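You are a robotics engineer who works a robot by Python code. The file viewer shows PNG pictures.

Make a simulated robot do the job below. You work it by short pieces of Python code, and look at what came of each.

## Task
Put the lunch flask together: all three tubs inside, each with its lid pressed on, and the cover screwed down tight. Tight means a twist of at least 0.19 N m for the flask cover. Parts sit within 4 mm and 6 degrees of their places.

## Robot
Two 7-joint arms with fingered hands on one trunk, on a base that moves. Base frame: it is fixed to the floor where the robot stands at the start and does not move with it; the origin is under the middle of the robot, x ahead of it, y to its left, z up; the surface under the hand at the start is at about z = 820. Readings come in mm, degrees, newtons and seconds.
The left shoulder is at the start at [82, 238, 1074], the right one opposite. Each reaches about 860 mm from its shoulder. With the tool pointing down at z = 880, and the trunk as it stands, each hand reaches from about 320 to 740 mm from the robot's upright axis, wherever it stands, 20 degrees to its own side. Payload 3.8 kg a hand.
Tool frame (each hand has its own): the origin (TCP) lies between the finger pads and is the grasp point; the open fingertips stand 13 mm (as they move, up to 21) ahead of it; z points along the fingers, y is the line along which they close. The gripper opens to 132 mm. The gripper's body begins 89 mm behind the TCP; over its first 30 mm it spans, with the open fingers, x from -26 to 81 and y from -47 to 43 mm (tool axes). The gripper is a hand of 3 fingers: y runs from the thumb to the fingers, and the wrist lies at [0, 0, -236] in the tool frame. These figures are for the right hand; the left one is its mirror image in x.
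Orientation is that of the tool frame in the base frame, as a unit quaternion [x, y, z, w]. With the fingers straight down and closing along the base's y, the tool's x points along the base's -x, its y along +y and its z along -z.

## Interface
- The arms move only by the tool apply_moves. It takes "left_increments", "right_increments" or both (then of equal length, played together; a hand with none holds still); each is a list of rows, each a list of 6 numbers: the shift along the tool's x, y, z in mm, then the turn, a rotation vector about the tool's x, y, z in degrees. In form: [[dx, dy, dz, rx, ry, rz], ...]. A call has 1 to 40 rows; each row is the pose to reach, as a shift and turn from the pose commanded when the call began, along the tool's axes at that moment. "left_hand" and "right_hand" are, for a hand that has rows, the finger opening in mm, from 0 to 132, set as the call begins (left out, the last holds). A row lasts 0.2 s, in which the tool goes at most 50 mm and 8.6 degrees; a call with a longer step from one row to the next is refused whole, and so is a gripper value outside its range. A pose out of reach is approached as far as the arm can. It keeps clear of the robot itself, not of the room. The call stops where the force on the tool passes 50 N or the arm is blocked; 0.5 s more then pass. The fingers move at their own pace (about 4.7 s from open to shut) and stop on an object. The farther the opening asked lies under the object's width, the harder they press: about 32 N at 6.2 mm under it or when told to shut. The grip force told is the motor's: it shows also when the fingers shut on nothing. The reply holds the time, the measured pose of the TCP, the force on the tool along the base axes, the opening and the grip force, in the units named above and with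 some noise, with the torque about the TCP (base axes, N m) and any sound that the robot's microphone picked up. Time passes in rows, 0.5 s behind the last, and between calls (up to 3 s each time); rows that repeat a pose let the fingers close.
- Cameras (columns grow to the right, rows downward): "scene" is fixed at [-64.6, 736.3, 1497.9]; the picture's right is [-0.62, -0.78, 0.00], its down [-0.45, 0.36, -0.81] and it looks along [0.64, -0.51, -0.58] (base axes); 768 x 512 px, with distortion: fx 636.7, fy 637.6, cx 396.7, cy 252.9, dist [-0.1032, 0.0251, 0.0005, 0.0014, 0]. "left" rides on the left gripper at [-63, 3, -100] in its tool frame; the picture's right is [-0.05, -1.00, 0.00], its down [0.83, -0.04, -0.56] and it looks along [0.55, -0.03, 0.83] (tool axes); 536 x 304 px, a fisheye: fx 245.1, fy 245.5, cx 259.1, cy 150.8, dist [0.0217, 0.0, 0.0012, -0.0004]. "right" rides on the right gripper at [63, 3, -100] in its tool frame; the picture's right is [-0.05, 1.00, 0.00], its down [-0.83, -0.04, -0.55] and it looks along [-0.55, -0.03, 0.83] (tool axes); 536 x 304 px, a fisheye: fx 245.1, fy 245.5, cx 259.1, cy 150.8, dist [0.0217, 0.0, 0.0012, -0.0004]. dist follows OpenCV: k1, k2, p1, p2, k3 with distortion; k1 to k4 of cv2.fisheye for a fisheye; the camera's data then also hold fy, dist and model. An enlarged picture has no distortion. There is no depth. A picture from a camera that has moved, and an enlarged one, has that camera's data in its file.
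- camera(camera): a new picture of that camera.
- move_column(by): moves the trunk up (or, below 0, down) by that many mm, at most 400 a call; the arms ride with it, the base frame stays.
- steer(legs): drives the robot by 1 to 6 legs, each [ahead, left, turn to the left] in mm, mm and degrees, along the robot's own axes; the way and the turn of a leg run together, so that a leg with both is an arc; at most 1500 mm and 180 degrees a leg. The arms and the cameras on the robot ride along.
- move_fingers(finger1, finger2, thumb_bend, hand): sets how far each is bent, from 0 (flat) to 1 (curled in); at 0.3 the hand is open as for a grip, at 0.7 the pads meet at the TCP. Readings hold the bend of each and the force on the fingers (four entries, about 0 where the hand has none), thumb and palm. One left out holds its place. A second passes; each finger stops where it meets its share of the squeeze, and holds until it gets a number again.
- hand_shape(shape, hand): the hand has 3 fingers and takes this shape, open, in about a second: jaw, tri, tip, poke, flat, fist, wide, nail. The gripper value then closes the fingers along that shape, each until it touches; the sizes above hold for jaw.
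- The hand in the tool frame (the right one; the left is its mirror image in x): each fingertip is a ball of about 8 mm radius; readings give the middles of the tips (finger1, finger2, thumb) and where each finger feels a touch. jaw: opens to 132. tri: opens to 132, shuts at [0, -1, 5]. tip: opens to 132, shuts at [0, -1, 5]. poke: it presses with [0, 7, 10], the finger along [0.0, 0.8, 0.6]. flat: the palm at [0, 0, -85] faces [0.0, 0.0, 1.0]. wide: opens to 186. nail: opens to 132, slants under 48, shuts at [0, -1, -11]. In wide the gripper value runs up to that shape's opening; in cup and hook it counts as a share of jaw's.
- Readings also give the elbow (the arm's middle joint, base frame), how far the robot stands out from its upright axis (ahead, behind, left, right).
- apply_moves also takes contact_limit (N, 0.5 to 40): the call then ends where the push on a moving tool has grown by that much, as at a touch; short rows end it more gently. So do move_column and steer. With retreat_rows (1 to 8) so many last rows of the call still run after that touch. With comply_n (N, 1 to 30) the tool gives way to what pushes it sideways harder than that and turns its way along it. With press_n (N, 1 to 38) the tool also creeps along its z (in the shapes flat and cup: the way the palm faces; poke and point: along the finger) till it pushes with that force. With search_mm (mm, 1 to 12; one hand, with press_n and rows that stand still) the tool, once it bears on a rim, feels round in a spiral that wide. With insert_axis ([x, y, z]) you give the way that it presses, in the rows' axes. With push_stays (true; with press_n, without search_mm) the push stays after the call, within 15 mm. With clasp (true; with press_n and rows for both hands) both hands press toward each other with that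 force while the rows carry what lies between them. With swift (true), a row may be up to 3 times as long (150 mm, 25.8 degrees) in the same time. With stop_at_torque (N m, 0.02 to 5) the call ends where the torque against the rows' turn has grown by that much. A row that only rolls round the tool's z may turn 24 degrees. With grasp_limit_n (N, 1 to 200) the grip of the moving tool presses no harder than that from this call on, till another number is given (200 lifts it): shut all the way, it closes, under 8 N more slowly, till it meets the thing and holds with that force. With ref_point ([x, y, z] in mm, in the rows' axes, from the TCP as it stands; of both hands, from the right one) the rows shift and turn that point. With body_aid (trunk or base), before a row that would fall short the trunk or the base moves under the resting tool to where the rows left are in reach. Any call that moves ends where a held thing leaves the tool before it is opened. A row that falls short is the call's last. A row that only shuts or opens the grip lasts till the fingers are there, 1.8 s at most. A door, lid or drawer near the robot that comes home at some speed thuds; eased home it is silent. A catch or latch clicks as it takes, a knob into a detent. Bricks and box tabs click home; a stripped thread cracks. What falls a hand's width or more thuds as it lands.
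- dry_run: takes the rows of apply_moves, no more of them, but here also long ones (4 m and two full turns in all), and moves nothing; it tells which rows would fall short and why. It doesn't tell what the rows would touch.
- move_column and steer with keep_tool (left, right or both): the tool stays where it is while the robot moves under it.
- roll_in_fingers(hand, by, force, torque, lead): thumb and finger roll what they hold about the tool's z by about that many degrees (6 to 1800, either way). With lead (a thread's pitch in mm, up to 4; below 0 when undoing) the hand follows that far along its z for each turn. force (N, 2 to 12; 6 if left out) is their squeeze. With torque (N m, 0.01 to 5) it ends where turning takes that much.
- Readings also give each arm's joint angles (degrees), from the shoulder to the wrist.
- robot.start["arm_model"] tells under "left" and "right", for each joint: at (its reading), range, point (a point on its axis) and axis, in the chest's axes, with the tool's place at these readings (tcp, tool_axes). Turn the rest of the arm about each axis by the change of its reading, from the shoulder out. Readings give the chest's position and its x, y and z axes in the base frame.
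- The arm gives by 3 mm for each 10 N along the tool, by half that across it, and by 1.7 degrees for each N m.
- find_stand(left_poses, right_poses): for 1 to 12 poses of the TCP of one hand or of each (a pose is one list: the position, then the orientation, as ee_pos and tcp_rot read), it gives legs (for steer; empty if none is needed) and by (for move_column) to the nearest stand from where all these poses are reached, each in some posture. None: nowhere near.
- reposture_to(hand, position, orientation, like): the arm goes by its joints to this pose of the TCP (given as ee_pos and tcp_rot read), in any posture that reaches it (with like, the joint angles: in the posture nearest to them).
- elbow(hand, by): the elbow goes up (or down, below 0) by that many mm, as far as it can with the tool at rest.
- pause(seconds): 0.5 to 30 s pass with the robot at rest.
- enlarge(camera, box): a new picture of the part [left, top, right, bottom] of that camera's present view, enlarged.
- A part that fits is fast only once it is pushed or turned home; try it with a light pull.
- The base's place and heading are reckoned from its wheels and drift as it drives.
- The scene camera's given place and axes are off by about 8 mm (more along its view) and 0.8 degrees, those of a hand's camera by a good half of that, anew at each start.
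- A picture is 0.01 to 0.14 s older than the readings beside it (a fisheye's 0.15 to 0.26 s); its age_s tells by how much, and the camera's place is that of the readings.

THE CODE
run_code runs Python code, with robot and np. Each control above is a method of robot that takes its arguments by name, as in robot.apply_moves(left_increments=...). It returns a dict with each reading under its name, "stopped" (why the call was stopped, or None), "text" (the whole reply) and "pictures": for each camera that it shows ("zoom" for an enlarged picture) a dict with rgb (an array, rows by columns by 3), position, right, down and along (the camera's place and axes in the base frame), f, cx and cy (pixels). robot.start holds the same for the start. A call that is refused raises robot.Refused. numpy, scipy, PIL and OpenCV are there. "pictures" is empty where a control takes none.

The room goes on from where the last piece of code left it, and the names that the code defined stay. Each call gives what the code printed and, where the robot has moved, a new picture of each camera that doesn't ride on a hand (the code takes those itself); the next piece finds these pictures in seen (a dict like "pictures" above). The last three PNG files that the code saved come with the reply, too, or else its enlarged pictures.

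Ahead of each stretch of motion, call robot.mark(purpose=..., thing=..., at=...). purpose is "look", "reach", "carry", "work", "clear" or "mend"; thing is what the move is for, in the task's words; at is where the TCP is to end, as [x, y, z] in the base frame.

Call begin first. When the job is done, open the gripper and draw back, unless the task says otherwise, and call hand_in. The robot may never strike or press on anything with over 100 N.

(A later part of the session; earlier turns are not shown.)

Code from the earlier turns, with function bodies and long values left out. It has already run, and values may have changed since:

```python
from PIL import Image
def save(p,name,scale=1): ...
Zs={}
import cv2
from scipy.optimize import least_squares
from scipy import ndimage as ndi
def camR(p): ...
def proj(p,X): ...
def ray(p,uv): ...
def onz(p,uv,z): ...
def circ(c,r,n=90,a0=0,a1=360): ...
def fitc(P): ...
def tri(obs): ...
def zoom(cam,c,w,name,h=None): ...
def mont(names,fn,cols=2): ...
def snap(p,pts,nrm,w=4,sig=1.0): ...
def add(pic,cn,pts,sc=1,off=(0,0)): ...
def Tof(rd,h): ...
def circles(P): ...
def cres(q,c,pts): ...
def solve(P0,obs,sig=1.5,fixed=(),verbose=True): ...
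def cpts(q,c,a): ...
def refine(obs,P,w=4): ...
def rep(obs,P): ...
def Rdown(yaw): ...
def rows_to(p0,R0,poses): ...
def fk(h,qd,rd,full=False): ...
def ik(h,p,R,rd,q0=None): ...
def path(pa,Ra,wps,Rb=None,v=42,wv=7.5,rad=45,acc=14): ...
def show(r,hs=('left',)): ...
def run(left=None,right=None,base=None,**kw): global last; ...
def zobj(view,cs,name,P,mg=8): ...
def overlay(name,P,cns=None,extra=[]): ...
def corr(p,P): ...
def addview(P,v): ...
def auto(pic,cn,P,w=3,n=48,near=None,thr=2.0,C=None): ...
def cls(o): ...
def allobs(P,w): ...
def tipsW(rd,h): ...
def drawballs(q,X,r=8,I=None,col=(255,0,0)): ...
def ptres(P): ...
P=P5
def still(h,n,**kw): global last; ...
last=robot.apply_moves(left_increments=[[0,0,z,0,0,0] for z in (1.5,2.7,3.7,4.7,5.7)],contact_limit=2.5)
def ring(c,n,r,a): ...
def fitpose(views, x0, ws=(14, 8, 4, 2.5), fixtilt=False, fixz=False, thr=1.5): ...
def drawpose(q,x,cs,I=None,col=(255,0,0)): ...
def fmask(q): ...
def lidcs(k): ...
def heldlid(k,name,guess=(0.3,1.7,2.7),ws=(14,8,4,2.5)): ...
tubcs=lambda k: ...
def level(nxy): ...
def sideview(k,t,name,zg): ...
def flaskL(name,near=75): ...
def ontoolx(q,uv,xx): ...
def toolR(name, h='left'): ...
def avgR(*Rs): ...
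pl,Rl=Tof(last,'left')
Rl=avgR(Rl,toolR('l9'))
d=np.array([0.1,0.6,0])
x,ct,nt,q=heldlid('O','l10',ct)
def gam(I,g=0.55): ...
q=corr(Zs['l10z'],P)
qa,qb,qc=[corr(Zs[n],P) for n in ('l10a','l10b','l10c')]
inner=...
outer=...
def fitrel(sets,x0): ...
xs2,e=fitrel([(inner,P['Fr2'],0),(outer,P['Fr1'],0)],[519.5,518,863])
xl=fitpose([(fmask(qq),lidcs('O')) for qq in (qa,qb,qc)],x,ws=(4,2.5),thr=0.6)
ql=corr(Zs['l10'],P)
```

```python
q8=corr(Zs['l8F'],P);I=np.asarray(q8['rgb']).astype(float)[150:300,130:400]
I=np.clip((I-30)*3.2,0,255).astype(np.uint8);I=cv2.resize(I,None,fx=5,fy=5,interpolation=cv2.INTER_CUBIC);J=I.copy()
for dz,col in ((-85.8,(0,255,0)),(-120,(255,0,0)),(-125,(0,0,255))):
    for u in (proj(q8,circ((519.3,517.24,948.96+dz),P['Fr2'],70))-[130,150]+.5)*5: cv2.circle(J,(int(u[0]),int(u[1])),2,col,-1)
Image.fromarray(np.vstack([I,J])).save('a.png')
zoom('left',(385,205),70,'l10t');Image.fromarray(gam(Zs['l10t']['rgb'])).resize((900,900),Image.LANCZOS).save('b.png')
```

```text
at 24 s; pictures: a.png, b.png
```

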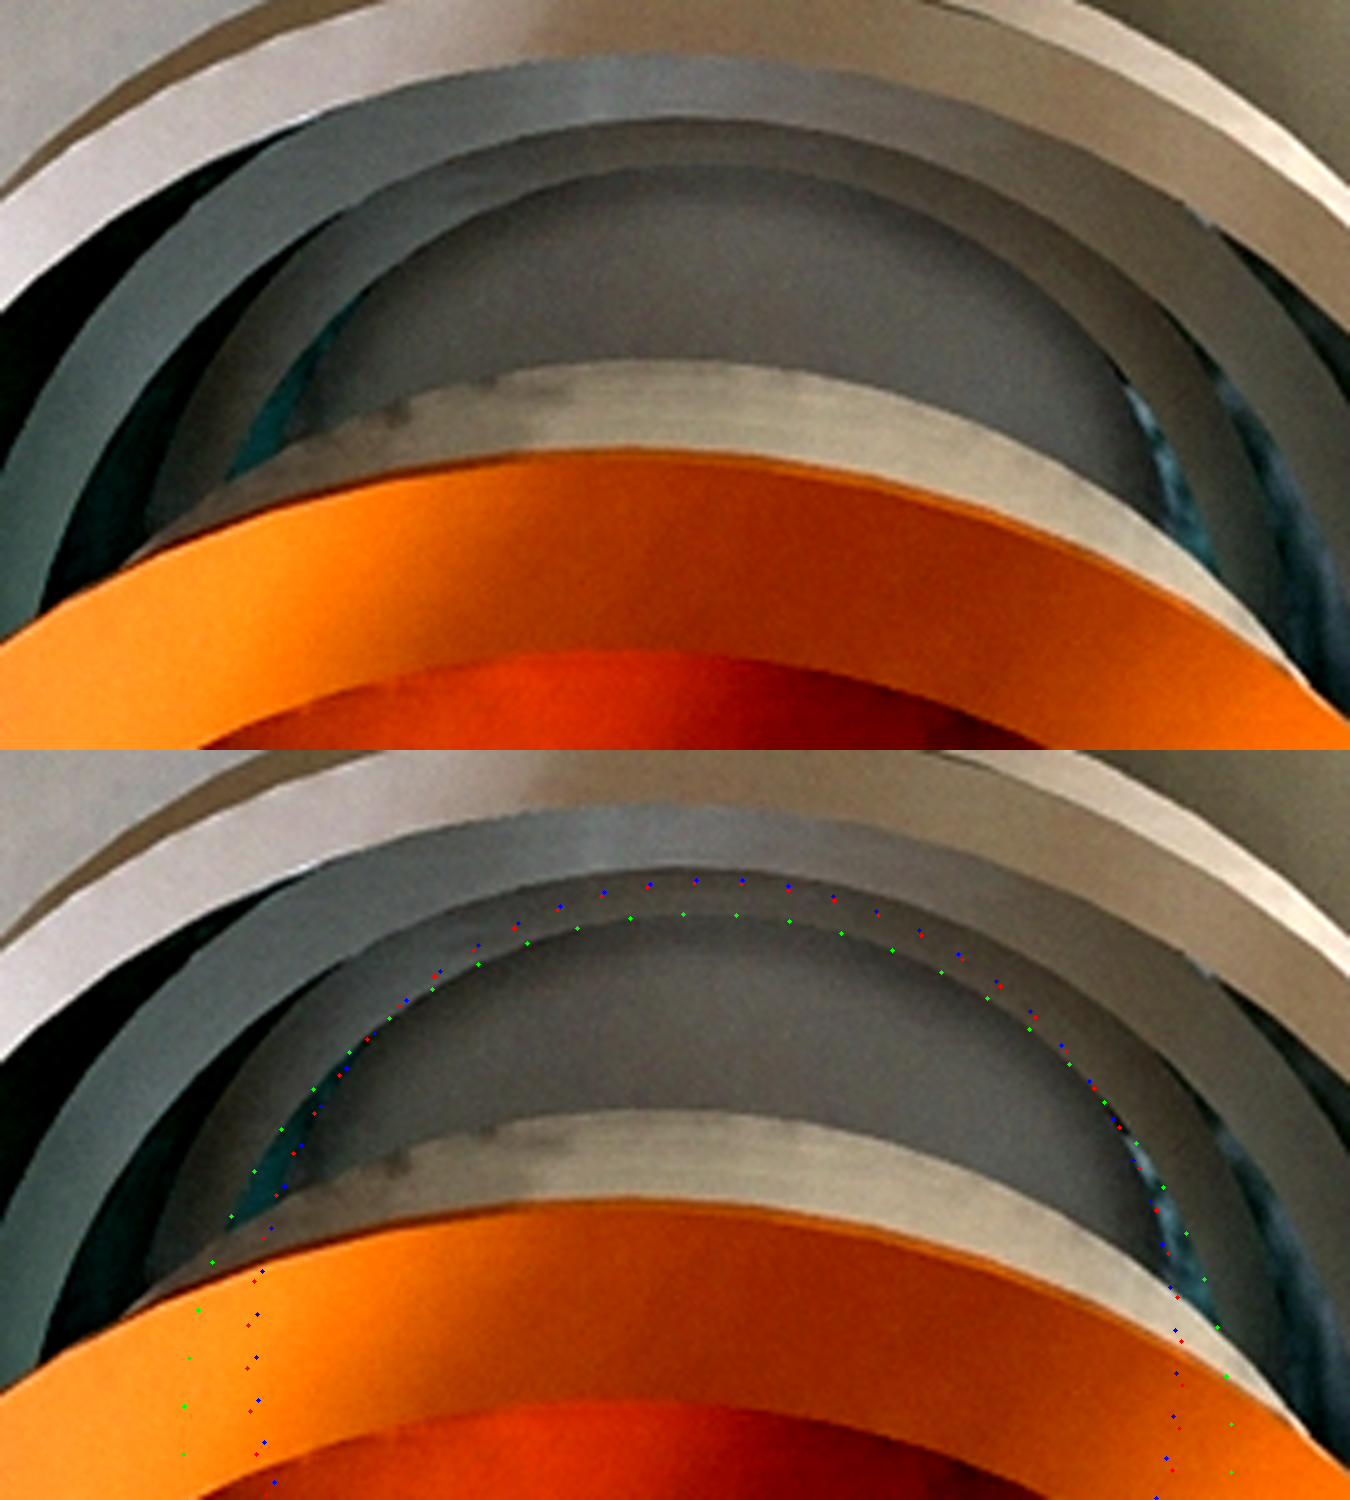

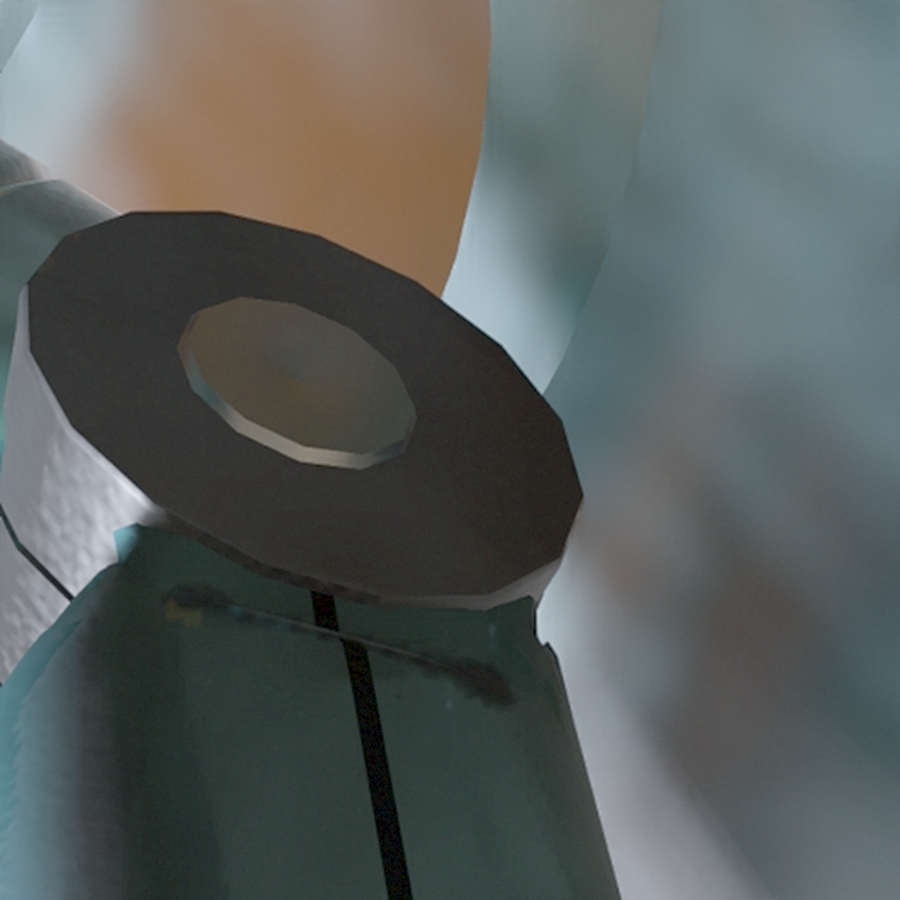

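```python
pl,Rl=Tof(last,'left');d=np.array([0.6,0.5,0])
run(left=[(pl+d,Rl)]*6,press_n=3)
x,ct,nt,q=heldlid('O','l11',ct)
def stepfit(name,zs,ri,ro,x):
    zoom('left',(150,115),90,name+'a');zoom('left',(350,130),90,name+'b');zoom('left',(250,215),110,name+'c',h=60)
    qq=[fmask(corr(Zs[name+k],P)) for k in 'abc']
    return qq
qq=stepfit('l11',0,0,0,x);mont([gam(q_['rgb']) for q_ in qq],'b.png',3);save(Zs['l11'],'a.png',2)
```

```text
t 25.8 stopped: None
left pos [520.  515.  868.2] yaw -0.1 tilt [-0.11  0.57] F [-2.0, -0.9, 2.3] T [0.02, 0.03, 0.02] w 14.4 gf 20.6
   ff [8.8, 11.4, 0.1, 0.0, 20.4, 0.1] tips [[-11.8, 14.3, 5.1], [12.5, 13.5, 4.8], [-0.2, -14.2, 3.3]] q [85.8, 92.6, -60.6, 78.8, -82.3, 87.1, -81.4]
    ['left_mean force: [-1.94, -0.65, 2.31]', 'left_touch: [[-8.3, 10.5, 4.2], [9.3, 11.5, 6.7], [0.1, -8.9, 3.6]]', 'right_mean force: [-0.12, -0.21, 0.26]', "left joints allow a turn about the tool's z of: [90.0, -250.0]"]
  fit c [519.91 517.51 867.76] tilt deg [ 0.17 -0.01] inl 109 / 114
  in tool [0.09 2.5  0.47] [-0.05  0.56]
at 26 s; pictures: scene, b.png, a.png
```

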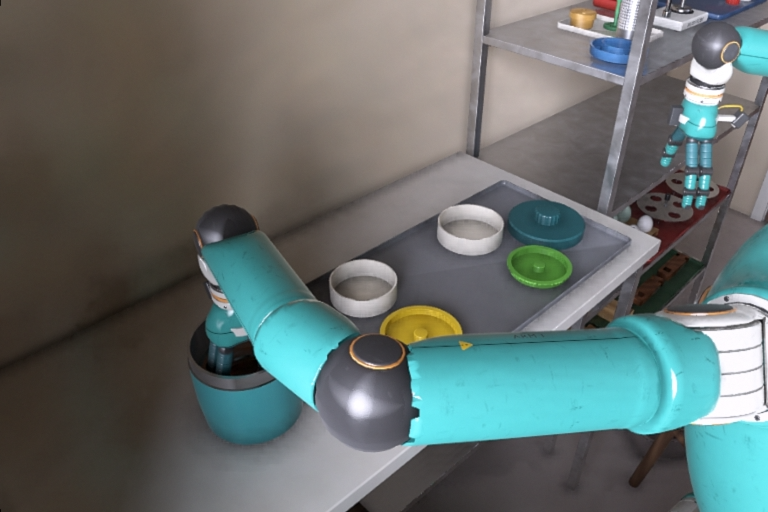

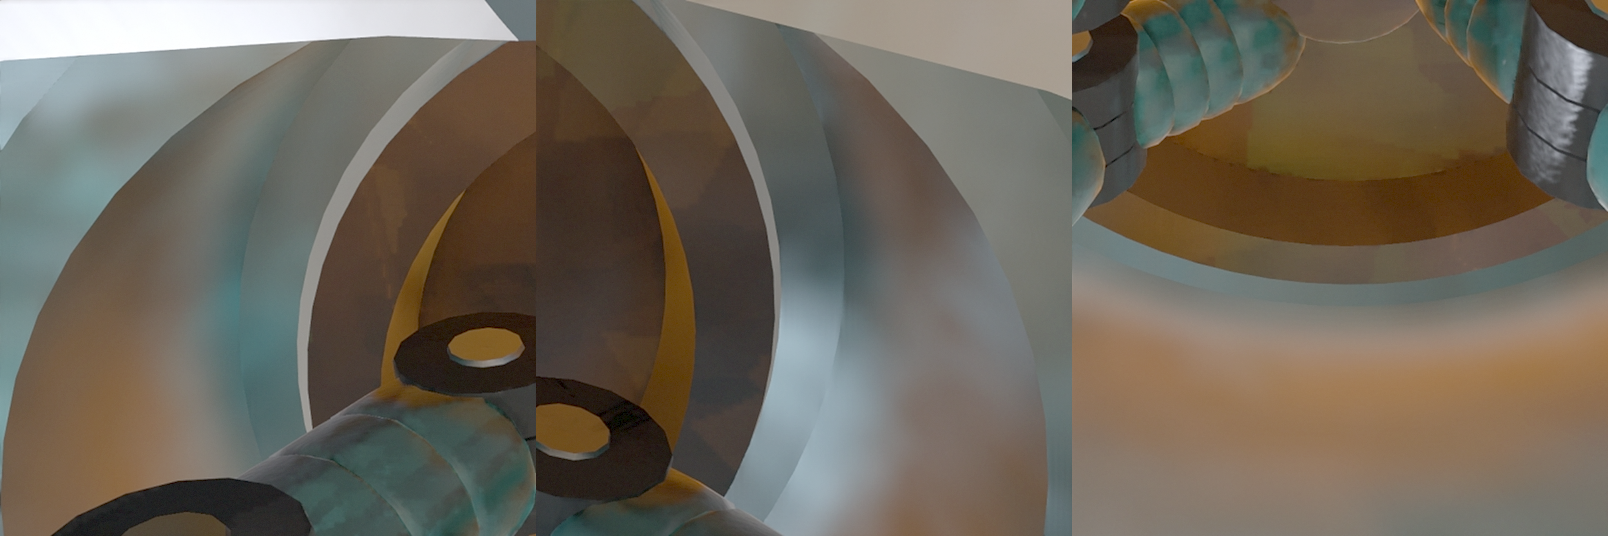

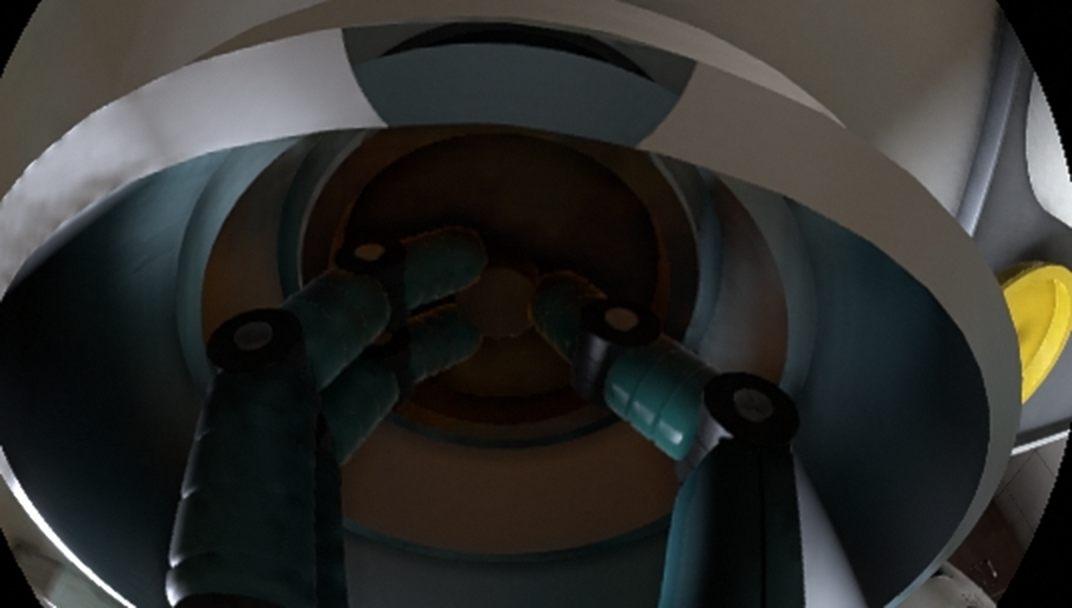

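```python
cs=[(P['Fri'],0,85),(P['Fro'],0,85),(P['Fr1'],-P['F1'],70),(P['Fr2'],-P['F2'],60)]
xf=fitpose([(q8,cs)],[519.3,517.24,948.96],ws=(2,1.5),thr=0.8)
I=np.asarray(q8['rgb']).astype(float);n=np.array([xf[3],xf[4],1.])
def prof(r,dzs,angs):
    out=[]
    for dz in dzs:
        u=proj(q8,ring(xf[:3]+dz*n,n,r,np.radians(angs)))
        out.append([ndi.map_coordinates(I[...,c],[u[:,1],u[:,0]],order=1).mean() for c in range(3)])
    return np.array(out)
dzs=np.arange(-108,-140,-2.)
print(np.c_[dzs,prof(P['Fr2'],dzs,np.arange(60,70,.5)),prof(P['Fr2'],dzs,-np.arange(64,76,.5))].round(0))
dzs=np.arange(-76,-96,-2.)
print(np.c_[dzs,prof(P['Fr1'],dzs,np.arange(52,66,.5)),prof(P['Fr1'],dzs,-np.arange(56,72,.5))].round(0))
```

```text
fit c [519.33 517.25 948.96] tilt deg [0.01 0.06] inl 156 / 160
[[-108.   38.   46.   45.   67.   70.   66.]
 [-110.   37.   45.   44.   66.   69.   66.]
 [-112.   36.   45.   43.   65.   68.   65.]
 [-114.   36.   44.   43.   64.   67.   65.]
 [-116.   36.   44.   42.   63.   66.   64.]
 [-118.   36.   43.   41.   62.   65.   63.]
 [-120.   36.   42.   41.   60.   64.   62.]
 [-122.   36.   42.   40.   59.   62.   60.]
 [-124.   37.   41.   40.   57.   59.   58.]
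 [-126.   37.   41.   39.   54.   57.   56.]
 [-128.   38.   40.   39.   53.   55.   53.]
 [-130.   38.   40.   39.   51.   53.   51.]
 [-132.   38.   40.   38.   50.   51.   50.]
 [-134.   38.   40.   38.   49.   50.   48.]
 [-136.   38.   40.   38.   47.   48.   47.]
 [-138.   38.   40.   38.   46.   47.   45.]]
[[-76.  24.  30.  28.  34.  40.  40.]
 [-78.  24.  29.  28.  33.  40.  40.]
 [-80.  24.  29.  27.  33.  39.  39.]
 [-82.  24.  29.  27.  32.  38.  38.]
 [-84.  27.  31.  29.  33.  39.  38.]
 [-86.  31.  34.  32.  35.  40.  39.]
 [-88.  35.  37.  34.  37.  41.  40.]
 [-90.  37.  38.  36.  38.  42.  40.]
 [-92.  38.  38.  36.  39.  42.  40.]
 [-94.  38.  39.  36.  40.  42.  40.]]
at 26 s; pictures: none, as the robot has not moved
```

```python
q9=corr(Zs['l9z'],P);I=np.asarray(q9['rgb']).astype(float)[20:280,0:536]
I=np.clip((I-10)*3.5,0,255).astype(np.uint8);I=cv2.resize(I,None,fx=3,fy=3,interpolation=cv2.INTER_CUBIC);Image.fromarray(I).save('a.png')
ims=[]
for x0,y0 in ((165,200),(335,215)):
    I=np.asarray(q8['rgb']).astype(float)[y0:y0+55,x0:x0+50]
    I=np.clip((I-22)*(7 if x0<200 else 4),0,255).astype(np.uint8);I=cv2.resize(I,None,fx=14,fy=14,interpolation=cv2.INTER_CUBIC)
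    for dz,col in ((-P['F2'],(0,255,0)),(-120.4,(255,0,0)),(-124.8,(255,255,0))):
        for u in (proj(q8,ring(xf[:3]+dz*n,n,P['Fr2'],np.radians(np.arange(0,360,3.))))-[x0,y0]+.5)*14: cv2.circle(I,(int(u[0]),int(u[1])),2,col,-1)
    ims.append(I)
mont(ims,'b.png')
```

```text
at 26 s; pictures: a.png, b.png
```

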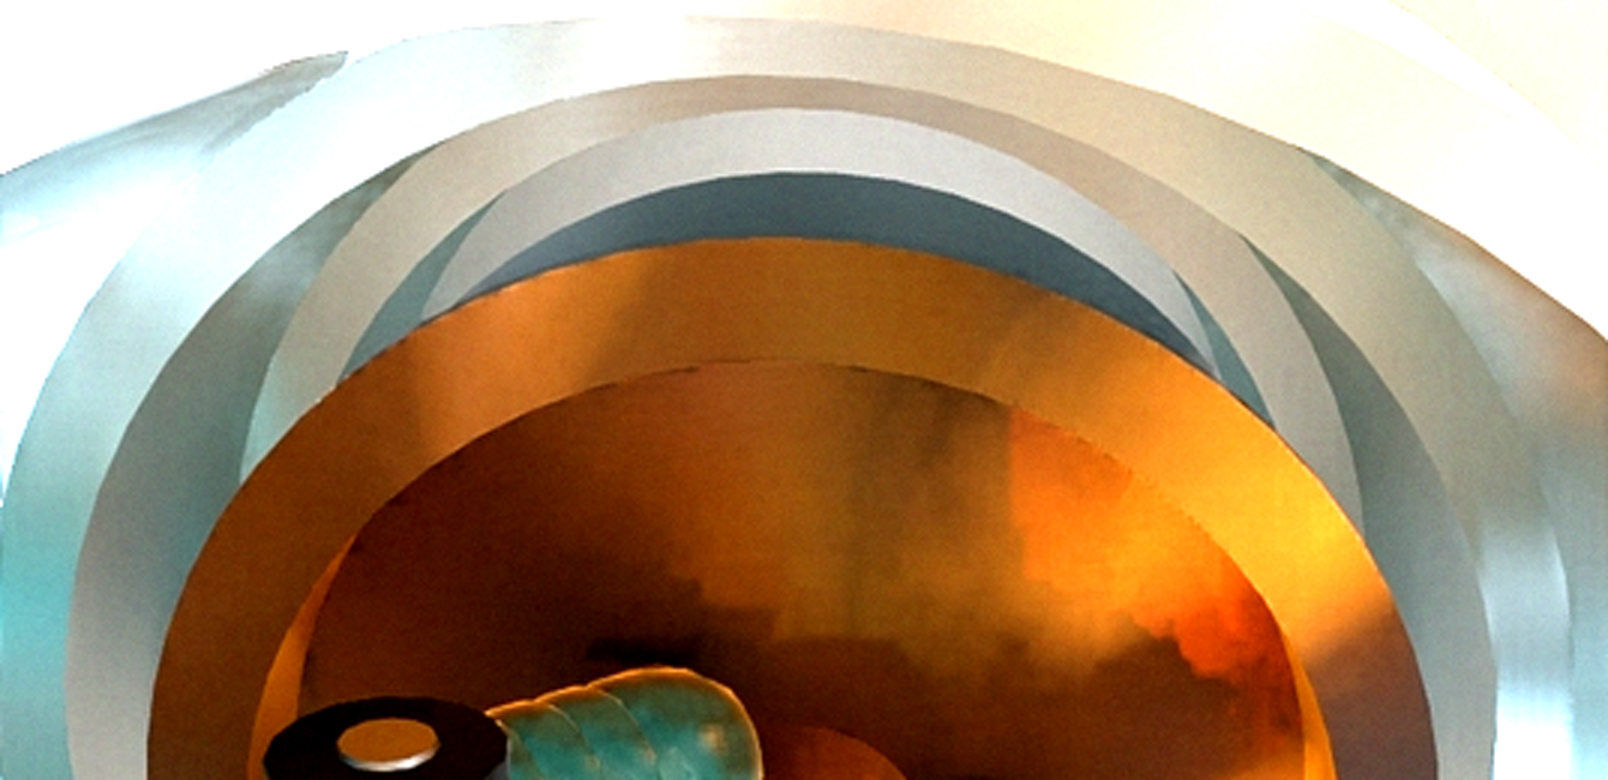

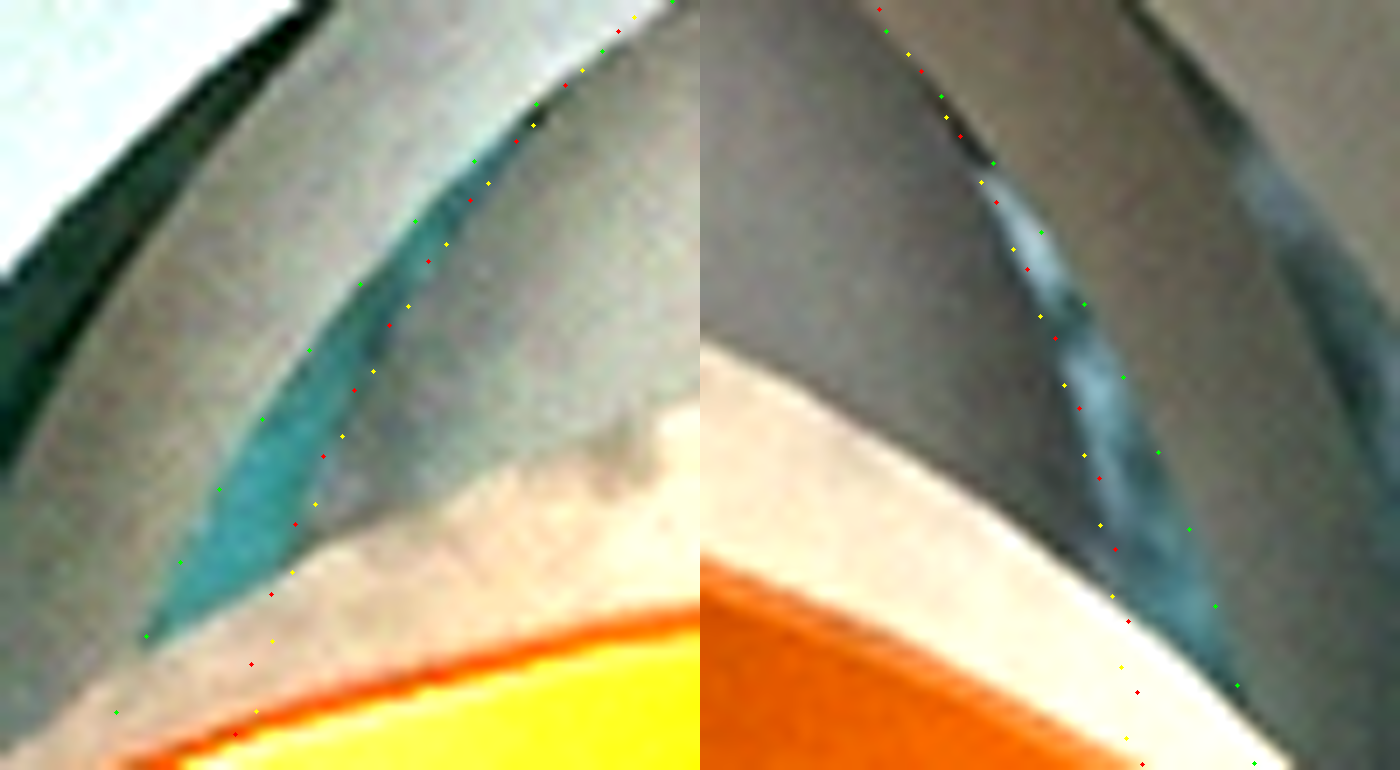

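```python
cv=lambda p:(np.array(p,float)+.5)/3-.5+[0,20]
S={'1i':[(67,680),(90,530),(180,350),(300,228),(560,102),(780,75),(1000,112),(1240,235),(1400,410),(1480,580),(1496,700)],
   '2o':[(243,470),(280,345),(350,235),(1280,290),(1330,395),(1360,500)],
   '2i':[(345,370),(410,275),(500,195),(640,130),(800,108),(980,143),(1100,205),(1220,328),(1270,412)],
   'fl':[(425,308),(442,272),(460,245),(480,219),(1222,372),(1213,348),(1203,325),(1191,300)]}
def c9(v,k): return {'1i':(v[0],v[1],v[2]-P['F1'],P['Fr1']),'2o':(v[0],v[1],v[2]-v[4],P['Fr1']),'2i':(v[0],v[1],v[2]-v[4],P['Fr2']),'fl':(v[0],v[1],v[2]-v[3],P['Fr2'])}[k]
D={k:cv(p) for k,p in S.items()};v=np.array([519.6,518.3,948,124,85.8])
for it in range(2):
    s=least_squares(lambda v:np.concatenate([cres(q9,c9(v,k),p) for k,p in D.items()]),v,loss='soft_l1',f_scale=.4);v=s.x;print(v,s.fun.round(1))
    for k,p in D.items():
        c=c9(v,k);X=onz(q9,p,c[2]);u,nn=cpts(q9,c,np.arctan2(X[:,1]-c[1],X[:,0]-c[0]));D[k]=snap(q9,p,nn,1.5,sig=.7)[0]
```

```text
[519.73 518.93 945.19 120.33  86.2 ] [-0.4  0.2  0.3  0.3  0.2 -0.5 -0.2  0.1  0.9 -0.6 -0.  -0.4 -0.3  0.6  0.1  1.   0.  -0.1  0.1 -0.2 -0.  -0.2 -0.  -0.4  0.4 -0.4  0.4 -0.2 -0.1
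 -0.1 -0.2 -0.   0.1  0. ]
[519.8  519.04 945.41 121.93  85.94] [-0.2  0.4  0.2  0.3 -0.3  0.  -0.3 -0.6  0.1 -0.2 -0.3 -0.3  0.   0.5  0.1  0.3  0.1 -0.1 -0.1 -0.5  0.5  0.1 -0.1  0.   0.1  0.1 -0.2 -0.2  0.
  0.1 -0.1  0.2  0.2  0.2]
at 26 s; pictures: none, as the robot has not moved
```

```python
def relfit(qs,xl0,k,zs_guess,cs):
    for q_ in qs: fmask(q_)
    xl=fitpose([(q_,lidcs(k)) for q_ in qs],xl0,ws=(4,2.5),thr=0.6)
    for q_ in qs: q_.pop('mask')
    xf=fitpose([(q_,cs) for q_ in qs],xl[:3]+zs_guess,ws=(4,3,2),thr=0.5,fixtilt=True)
    print('lid - ref',xl[:3]-xf[:3]);return xl,xf
cs2=[(P['Fr2'],0,70),(P['Fr1'],0,None),(P['Fr1'],P['F2']-P['F1'],None)]
q10=[corr(Zs['l10'+k],P) for k in 'abc'];q11=[corr(Zs['l11'+k],P) for k in 'abc']
relfit(q10,[519.2,518.7,867.0],'O',[0.6,0.3,-2.6],cs2)
xl,xf2=relfit(q11,x,'O',[0.2,0.1,-2.2],cs2)
mont([drawpose(q_,xf2,cs2,I=gam(q_['rgb'])) for q_ in q11],'a.png',3)
```

```text
fit c [519.21 518.7  867.11] tilt deg [-0.05 -0.02] inl 74 / 96
  fit c [519.73 519.05 864.24] tilt deg [0. 0.] inl 55 / 57
lid - ref [-0.52 -0.35  2.88]
  fit c [519.88 517.45 867.79] tilt deg [ 0.23 -0.02] inl 88 / 104
  fit c [519.69 517.82 865.1 ] tilt deg [0. 0.] inl 76 / 88
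lid - ref [ 0.19 -0.38  2.69]
at 26 s; pictures: a.png
```

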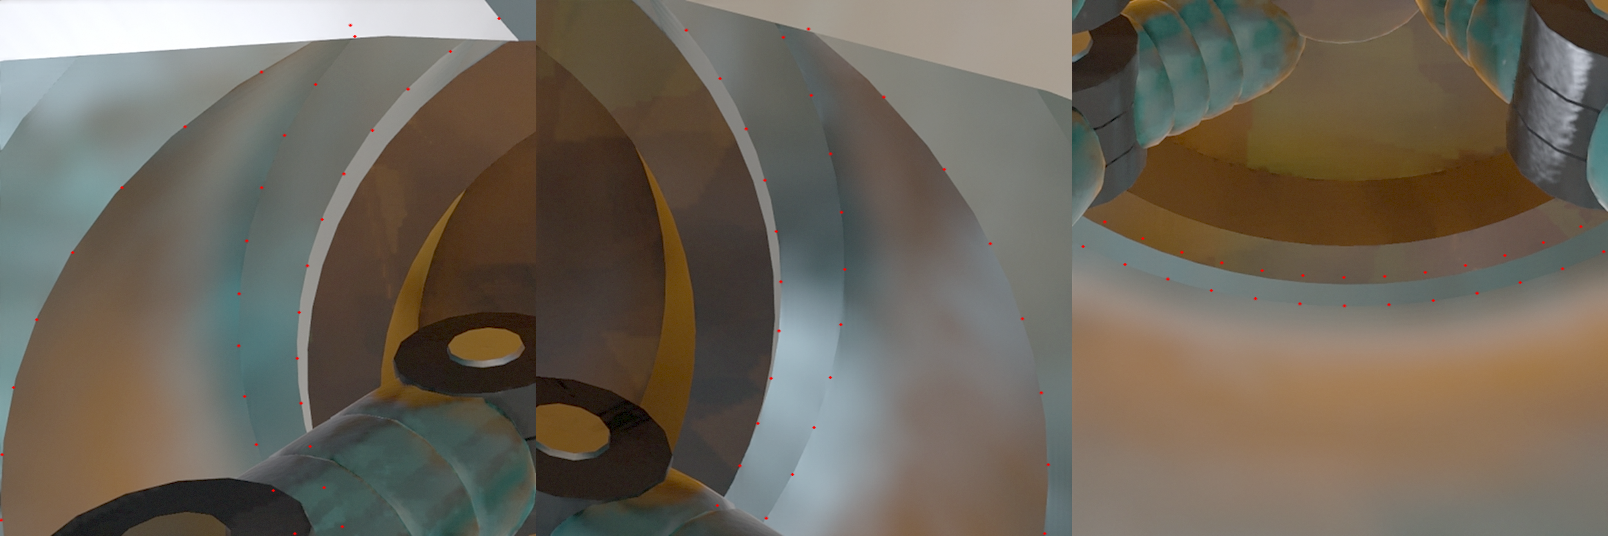

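```python
import matplotlib; matplotlib.use('Agg'); import matplotlib.pyplot as plt
def unwrap(q,c,r,dzs,angs):
    I=np.asarray(q['rgb']).astype(float);out=[]
    for dz in dzs:
        u=proj(q,ring(np.array(c)+[0,0,dz],np.array([0,0,1.]),r,np.radians(angs)))
        out.append(np.stack([ndi.map_coordinates(I[...,k],[u[:,1],u[:,0]],order=3) for k in range(3)],-1))
    return np.array(out)
fig,ax=plt.subplots(2,4,figsize=(16,10))
for i,(q_,c) in enumerate(((q8,xf[:3]),(q9,v[:3]))):
    for j,(r,d0) in enumerate(((P['Fr1'],-P['F1']),(P['Fr2'],-P['F2']))):
        for k,sg in enumerate((1,-1)):
            dzs=d0-np.arange(-15,60,.5);angs=sg*np.arange(45,85,.25);U=unwrap(q_,c,r,dzs,angs);m=np.median(U)
            a=ax[i,j*2+k];a.imshow(np.clip((U-m)/m*1.2+.5,0,1),extent=[45,85,60,-15],aspect='auto')
            for y in (0,34.4,39): a.axhline(y,color='r',lw=.5,ls=':')
plt.tight_layout();plt.savefig('a.png',dpi=90)
```

```text
Traceback (most recent call last):
  File "code44", line 2, in <module>
    import matplotlib; matplotlib.use('Agg'); import matplotlib.pyplot as plt
    ^^^^^^^^^^^^^^^^^
ModuleNotFoundError: No module named 'matplotlib'
at 26 s; pictures: none, as the robot has not moved
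```

```python
def unwrap(q,c,r,dzs,angs):
    I=np.asarray(q['rgb']).astype(float)
    u=np.array([proj(q,ring(np.array(c)+[0,0,dz],np.array([0,0,1.]),r,np.radians(angs))) for dz in dzs])
    return np.stack([ndi.map_coordinates(I[...,k],[u[...,1],u[...,0]],order=3) for k in range(3)],-1)
ims=[]
for i,(q_,c) in enumerate(((q8,xf[:3]),(q9,v[:3]))):
    for j,(r,d0) in enumerate(((P['Fr1'],-P['F1']),(P['Fr2'],-P['F2']))):
        for k,sg in enumerate((1,-1)):
            U=unwrap(q_,c,r,d0-np.arange(-15,60,.15),sg*np.arange(45,85,.1));m=np.median(U[:,:250])
            I=(255*np.clip((U-m)/m*1.2+.5,0,1)).astype(np.uint8)
            for y in (0,34.4,39): I[int((y+15)/.15),::6]=(255,0,0)
            ims.append(I)
mont(ims,'a.png',4)
```

```text
at 26 s; pictures: a.png
```

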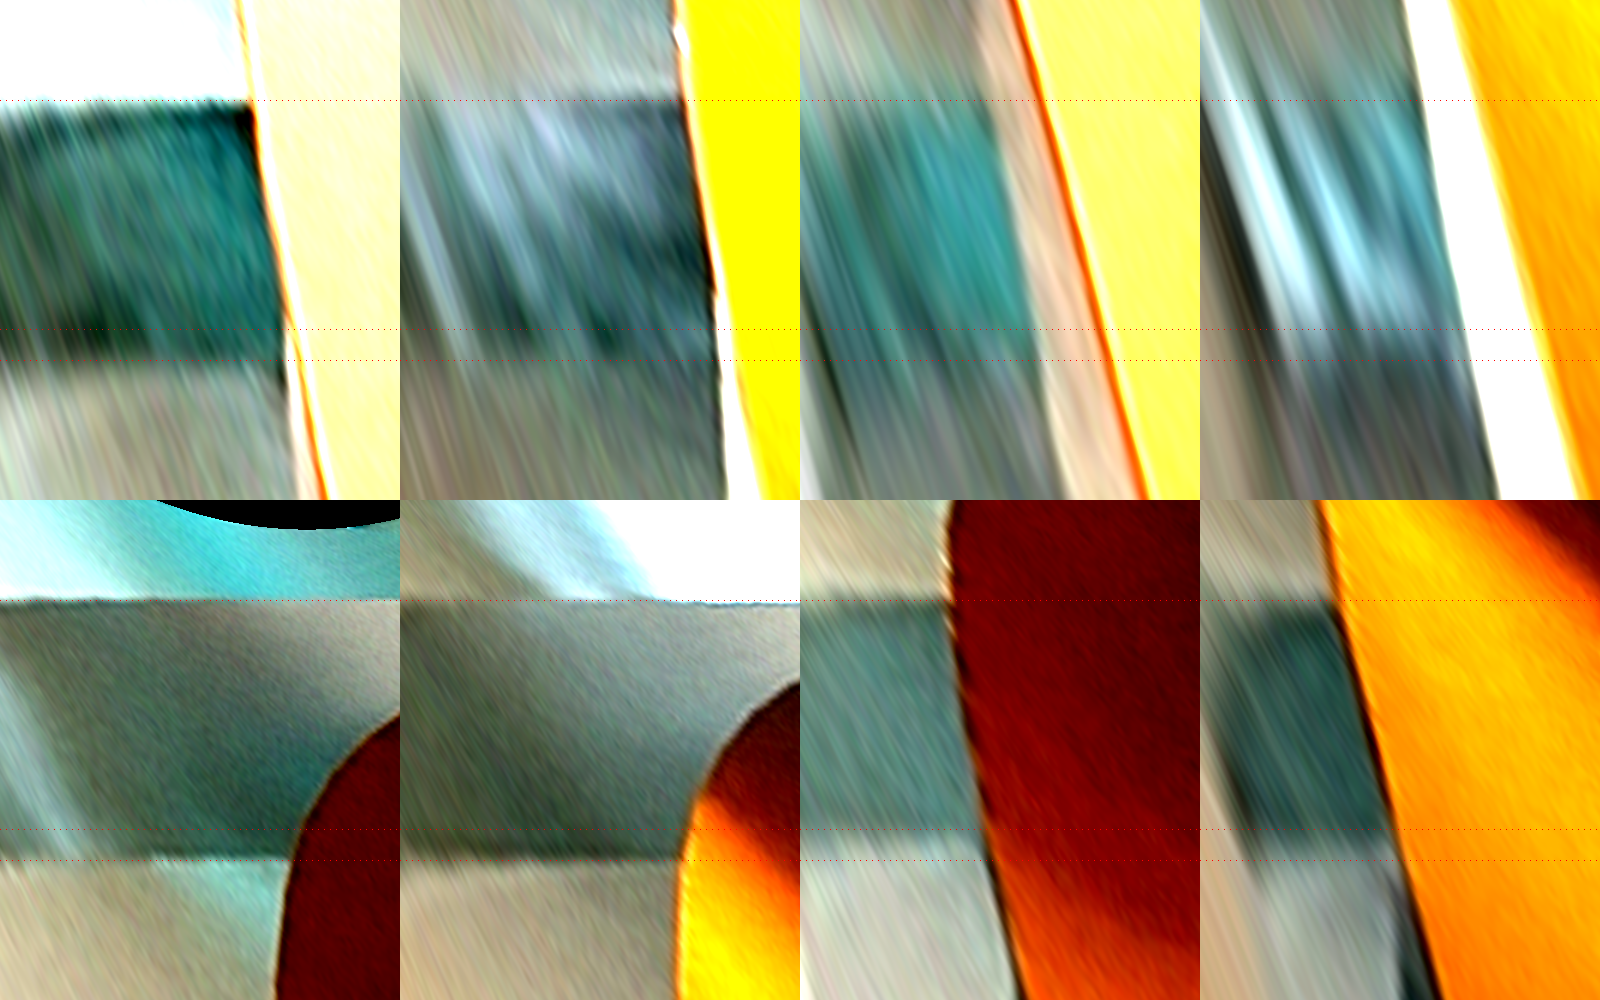

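```python
pl,Rl=Tof(last,'left')
robot.mark(purpose='work',thing='small tub with its lid',at=[float(v) for v in pl-[0,0,4]])
last=robot.apply_moves(left_increments=[[0.1,0.3,0,0,0,-a] for a in (2.5,5,7.5,10,12.5,15,17.5,20)],ref_point=[0,3.2,0],press_n=4);show(last)
def yawfit(name,k,guess):
    global x,ct
    x,ct,nt,q=heldlid(k,name,ct)
    qq=stepfit(name,0,0,0,x);xl,xf2=relfit(qq,x,k,guess,cs2)
    mont([drawpose(q_,xf2,cs2,I=gam(q_['rgb'])) for q_ in qq],'b.png',3);save(Zs[name],'a.png',2)
yawfit('l12','O',[0,0,-2.7 if last['left_ee_pos'][2]>866.5 else 1.0])
```

```text
t 27.7 stopped: None
left pos [521.  515.3 867.8] yaw 19.7 tilt [-0.1   0.56] F [-0.7, 0.3, 2.6] T [-0.03, 0.05, -0.13] w 14.3 gf 19.5
   ff [11.1, 11.5, 0.0, 0.1, 21.5, 0.0] tips [[-11.1, 13.5, 3.4], [12.5, 13.5, 4.8], [-0.2, -14.2, 3.3]] q [85.7, 92.4, -60.4, 78.4, -82.4, 87.3, -61.9]
    ['left_touch: [[-7.8, 9.8, 3.7], [8.3, 10.5, 6.1], [1.2, -8.6, 5.5]]', "left joints allow a turn about the tool's z of: [110.0, -230.0]"]
  fit c [518.74 517.57 866.38] tilt deg [0.09 0.1 ] inl 114 / 124
  in tool [1.37 2.88 1.45] [-0.21  0.63]
  fit c [518.73 517.52 866.47] tilt deg [0.13 0.12] inl 90 / 106
  fit c [518.3  517.42 863.79] tilt deg [0. 0.] inl 71 / 94
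lid - ref [0.44 0.1  2.67]
at 28 s; pictures: scene, b.png, a.png
```

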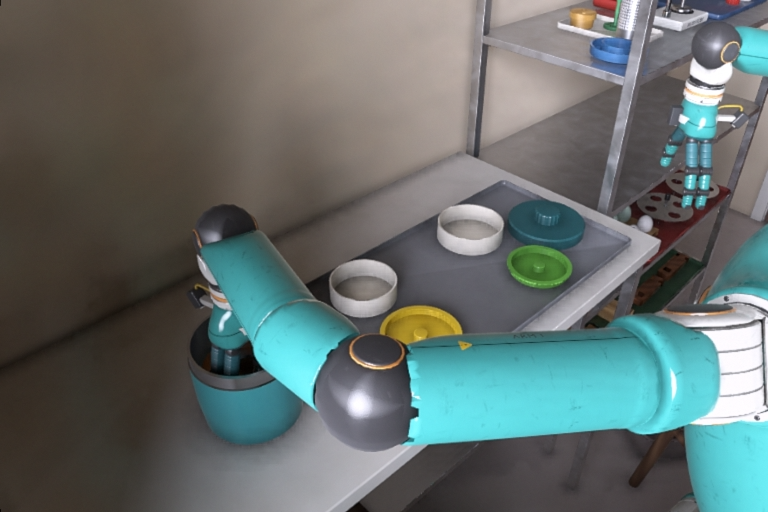

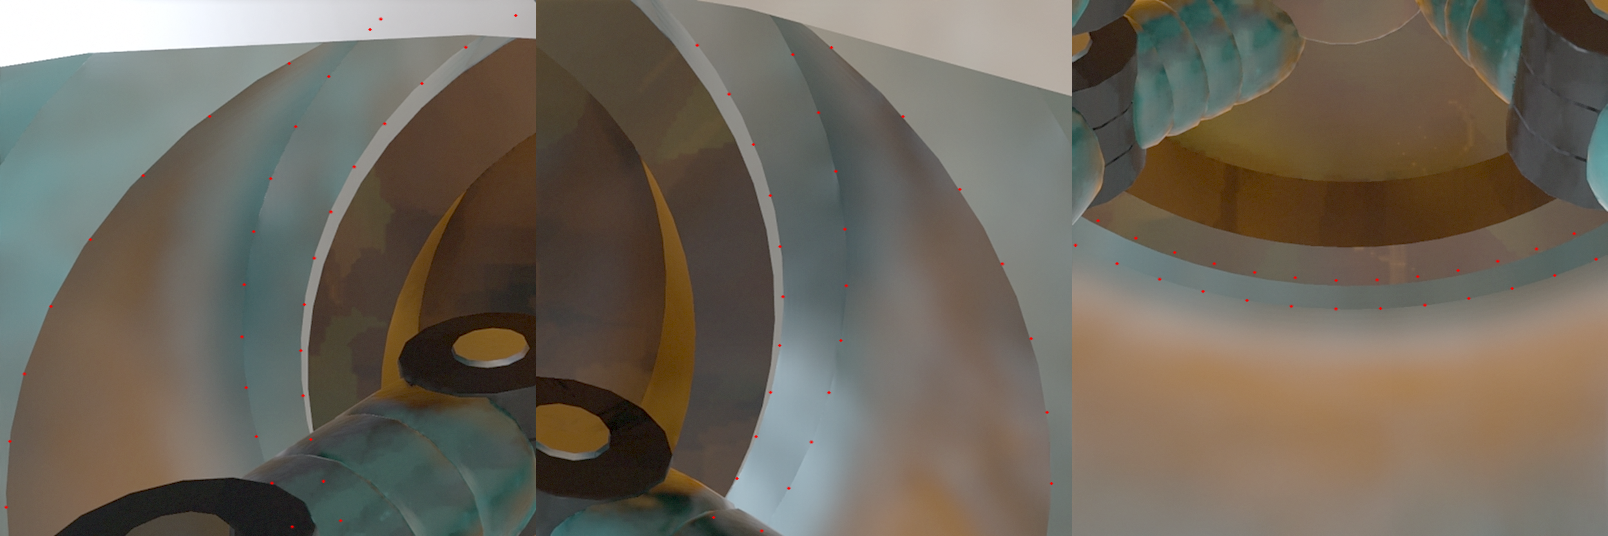

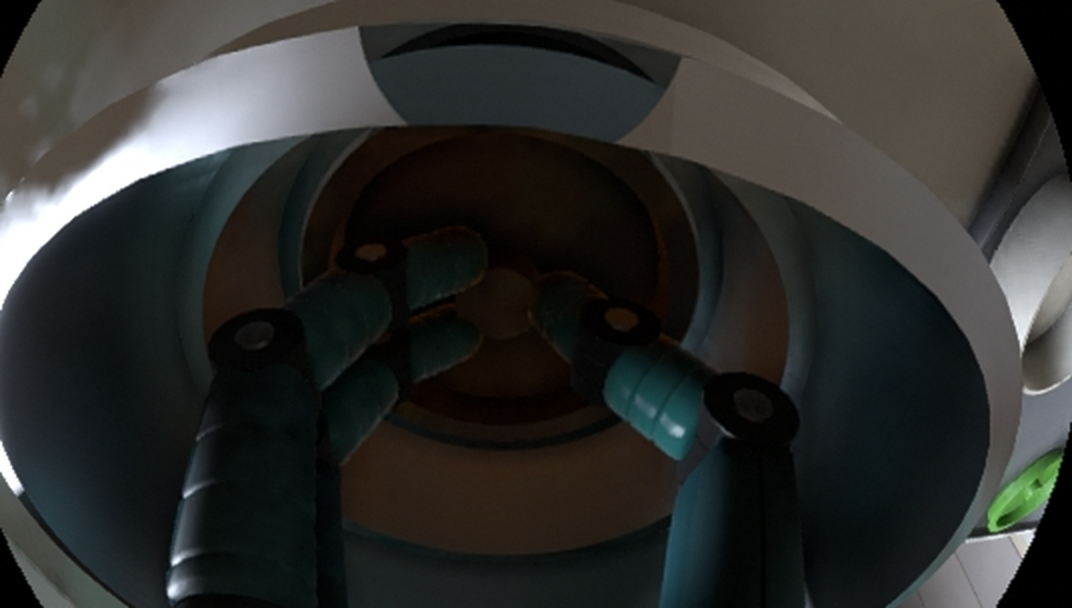

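```python
still('left',6,press_n=22)
yawfit('l13','O',[0,0,-2.7 if last['left_ee_pos'][2]>866 else 1.0])
```

```text
t 29.1 stopped: None
left pos [521.3 515.  867.3] yaw 19.9 tilt [0.39 0.42] F [-2.0, 1.0, 22.4] T [-0.04, 0.17, -0.11] w 14.7 gf 20.3
   ff [14.5, 18.3, 0.0, 0.0, 30.2, 0.0] tips [[-11.6, 14.0, 3.7], [11.8, 14.2, 3.9], [-0.2, -14.2, 3.3]] q [85.3, 92.4, -60.2, 78.3, -82.5, 86.7, -61.8]
    ['left_mean force: [-1.8, 0.09, 17.4]', 'left_touch: [[-8.0, 10.2, 6.2], [9.5, 12.8, 8.3], [0.4, -10.7, 7.2]]', 'right_mean force: [0.17, 0.14, -0.05]', "left joints allow a turn about the tool's z of: [110.0, -230.0]"]
  fit c [519.58 518.16 868.22] tilt deg [ 0.   -0.15] inl 120 / 129
  in tool [ 0.53  3.56 -0.9 ] [-0.46  0.11]
  fit c [519.57 518.11 868.25] tilt deg [ 0.06 -0.11] inl 91 / 105
  fit c [519.2  518.24 865.67] tilt deg [0. 0.] inl 74 / 90
lid - ref [ 0.37 -0.13  2.58]
at 29 s; pictures: scene, b.png, a.png
```

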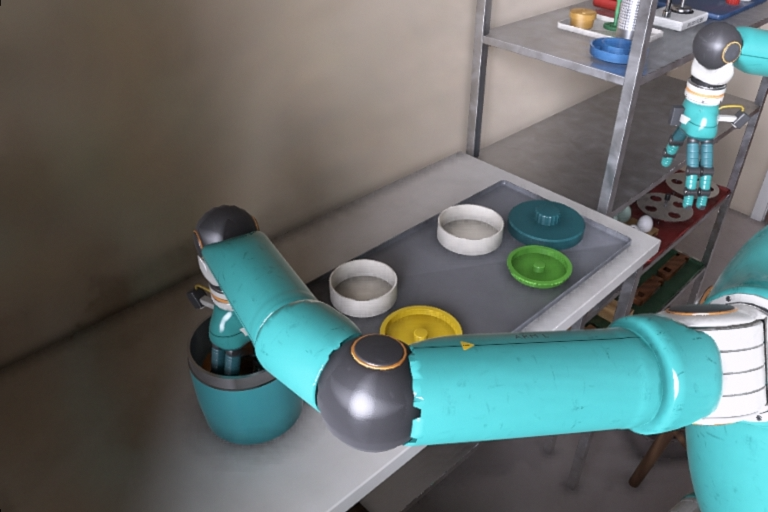

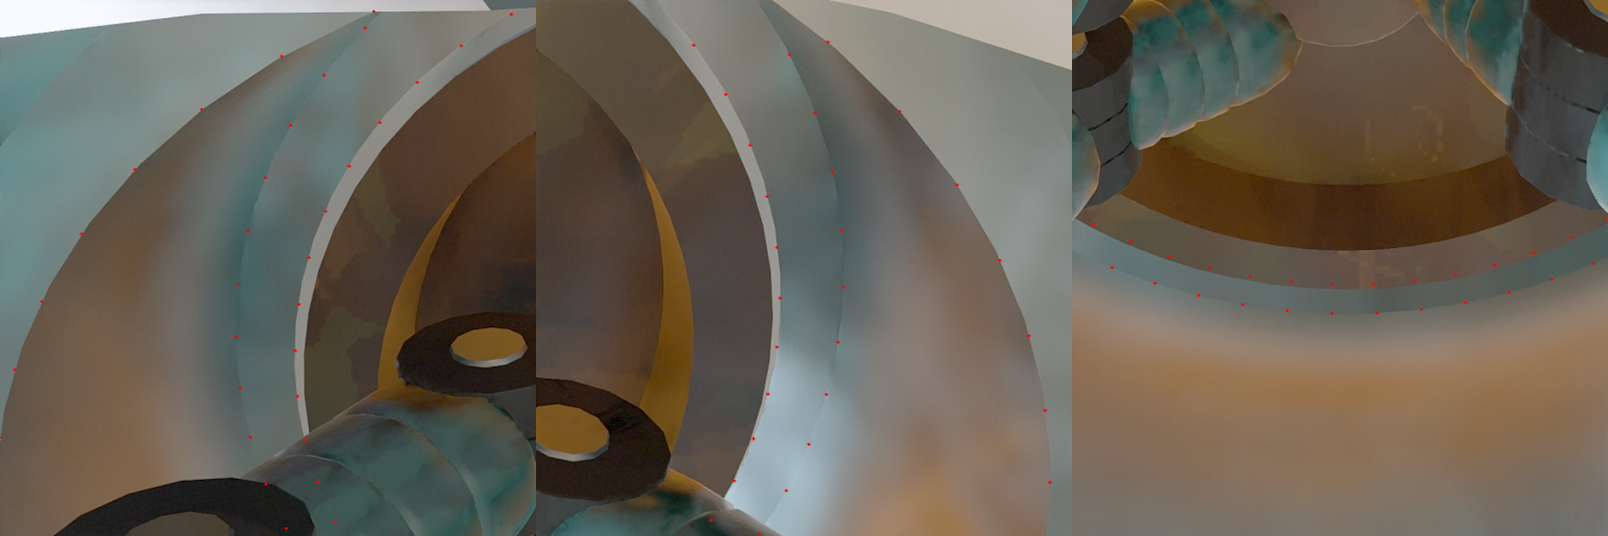

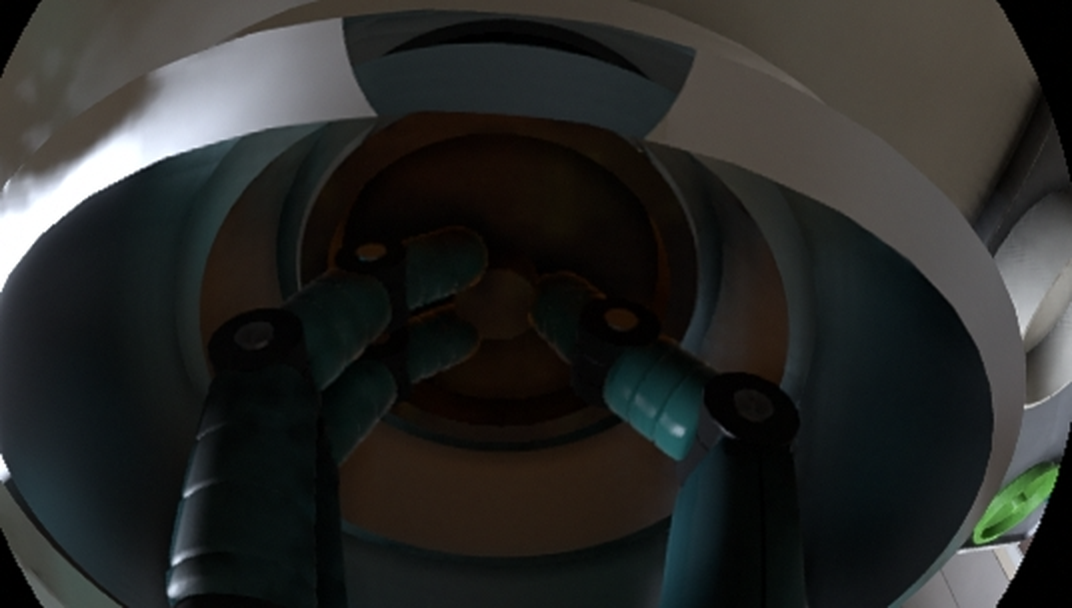

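```python
ql=corr(Zs['l13'],P);c2=np.array([519.2,518.24,865.67]);a0=np.degrees(np.arctan2(ql['position'][1]-c2[1],ql['position'][0]-c2[0]))
ims=[];ims2=[]
for sg in (1,-1):
    u=proj(ql,ring(c2-[0,0,37],np.array([0,0,1.]),P['Fr2'],np.radians([a0+sg*52])))[0];print(u)
    z=corr(zoom('left',u,36,'gap%d'%sg),P);print(z['f'])
    I=np.asarray(z['rgb']).astype(float);m=np.median(I[255:280,255:280]);I=(255*np.clip((I-m)/m*1.6+.55,0,1)).astype(np.uint8)
    I=cv2.resize(I,None,fx=1.5,fy=1.5,interpolation=cv2.INTER_CUBIC);J=I.copy()
    for cc,r,dz,col in ((c2,P['Fr2'],0,(0,255,0)),(c2,P['Fr2'],-34,(255,0,0)),(c2,P['Fr2'],-39,(255,255,0)),(np.array([519.57,518.11,868.25]),50.05,-37.1,(0,0,255))):
        for u in (proj(z,ring(cc+[0,0,dz],np.array([0,0,1.]),r,np.radians(np.arange(0,360,1.5))))+.5)*1.5:
            if abs(u).max()<3000: cv2.circle(J,(int(u[0]),int(u[1])),1,col,-1)
    ims.append(I);ims2.append(J)
mont(ims,'a.png');mont(ims2,'b.png')
```

```text
[184.94  65.74]
1999.5
[324.46  77.87]
1999.5
at 29 s; pictures: a.png, b.png
```

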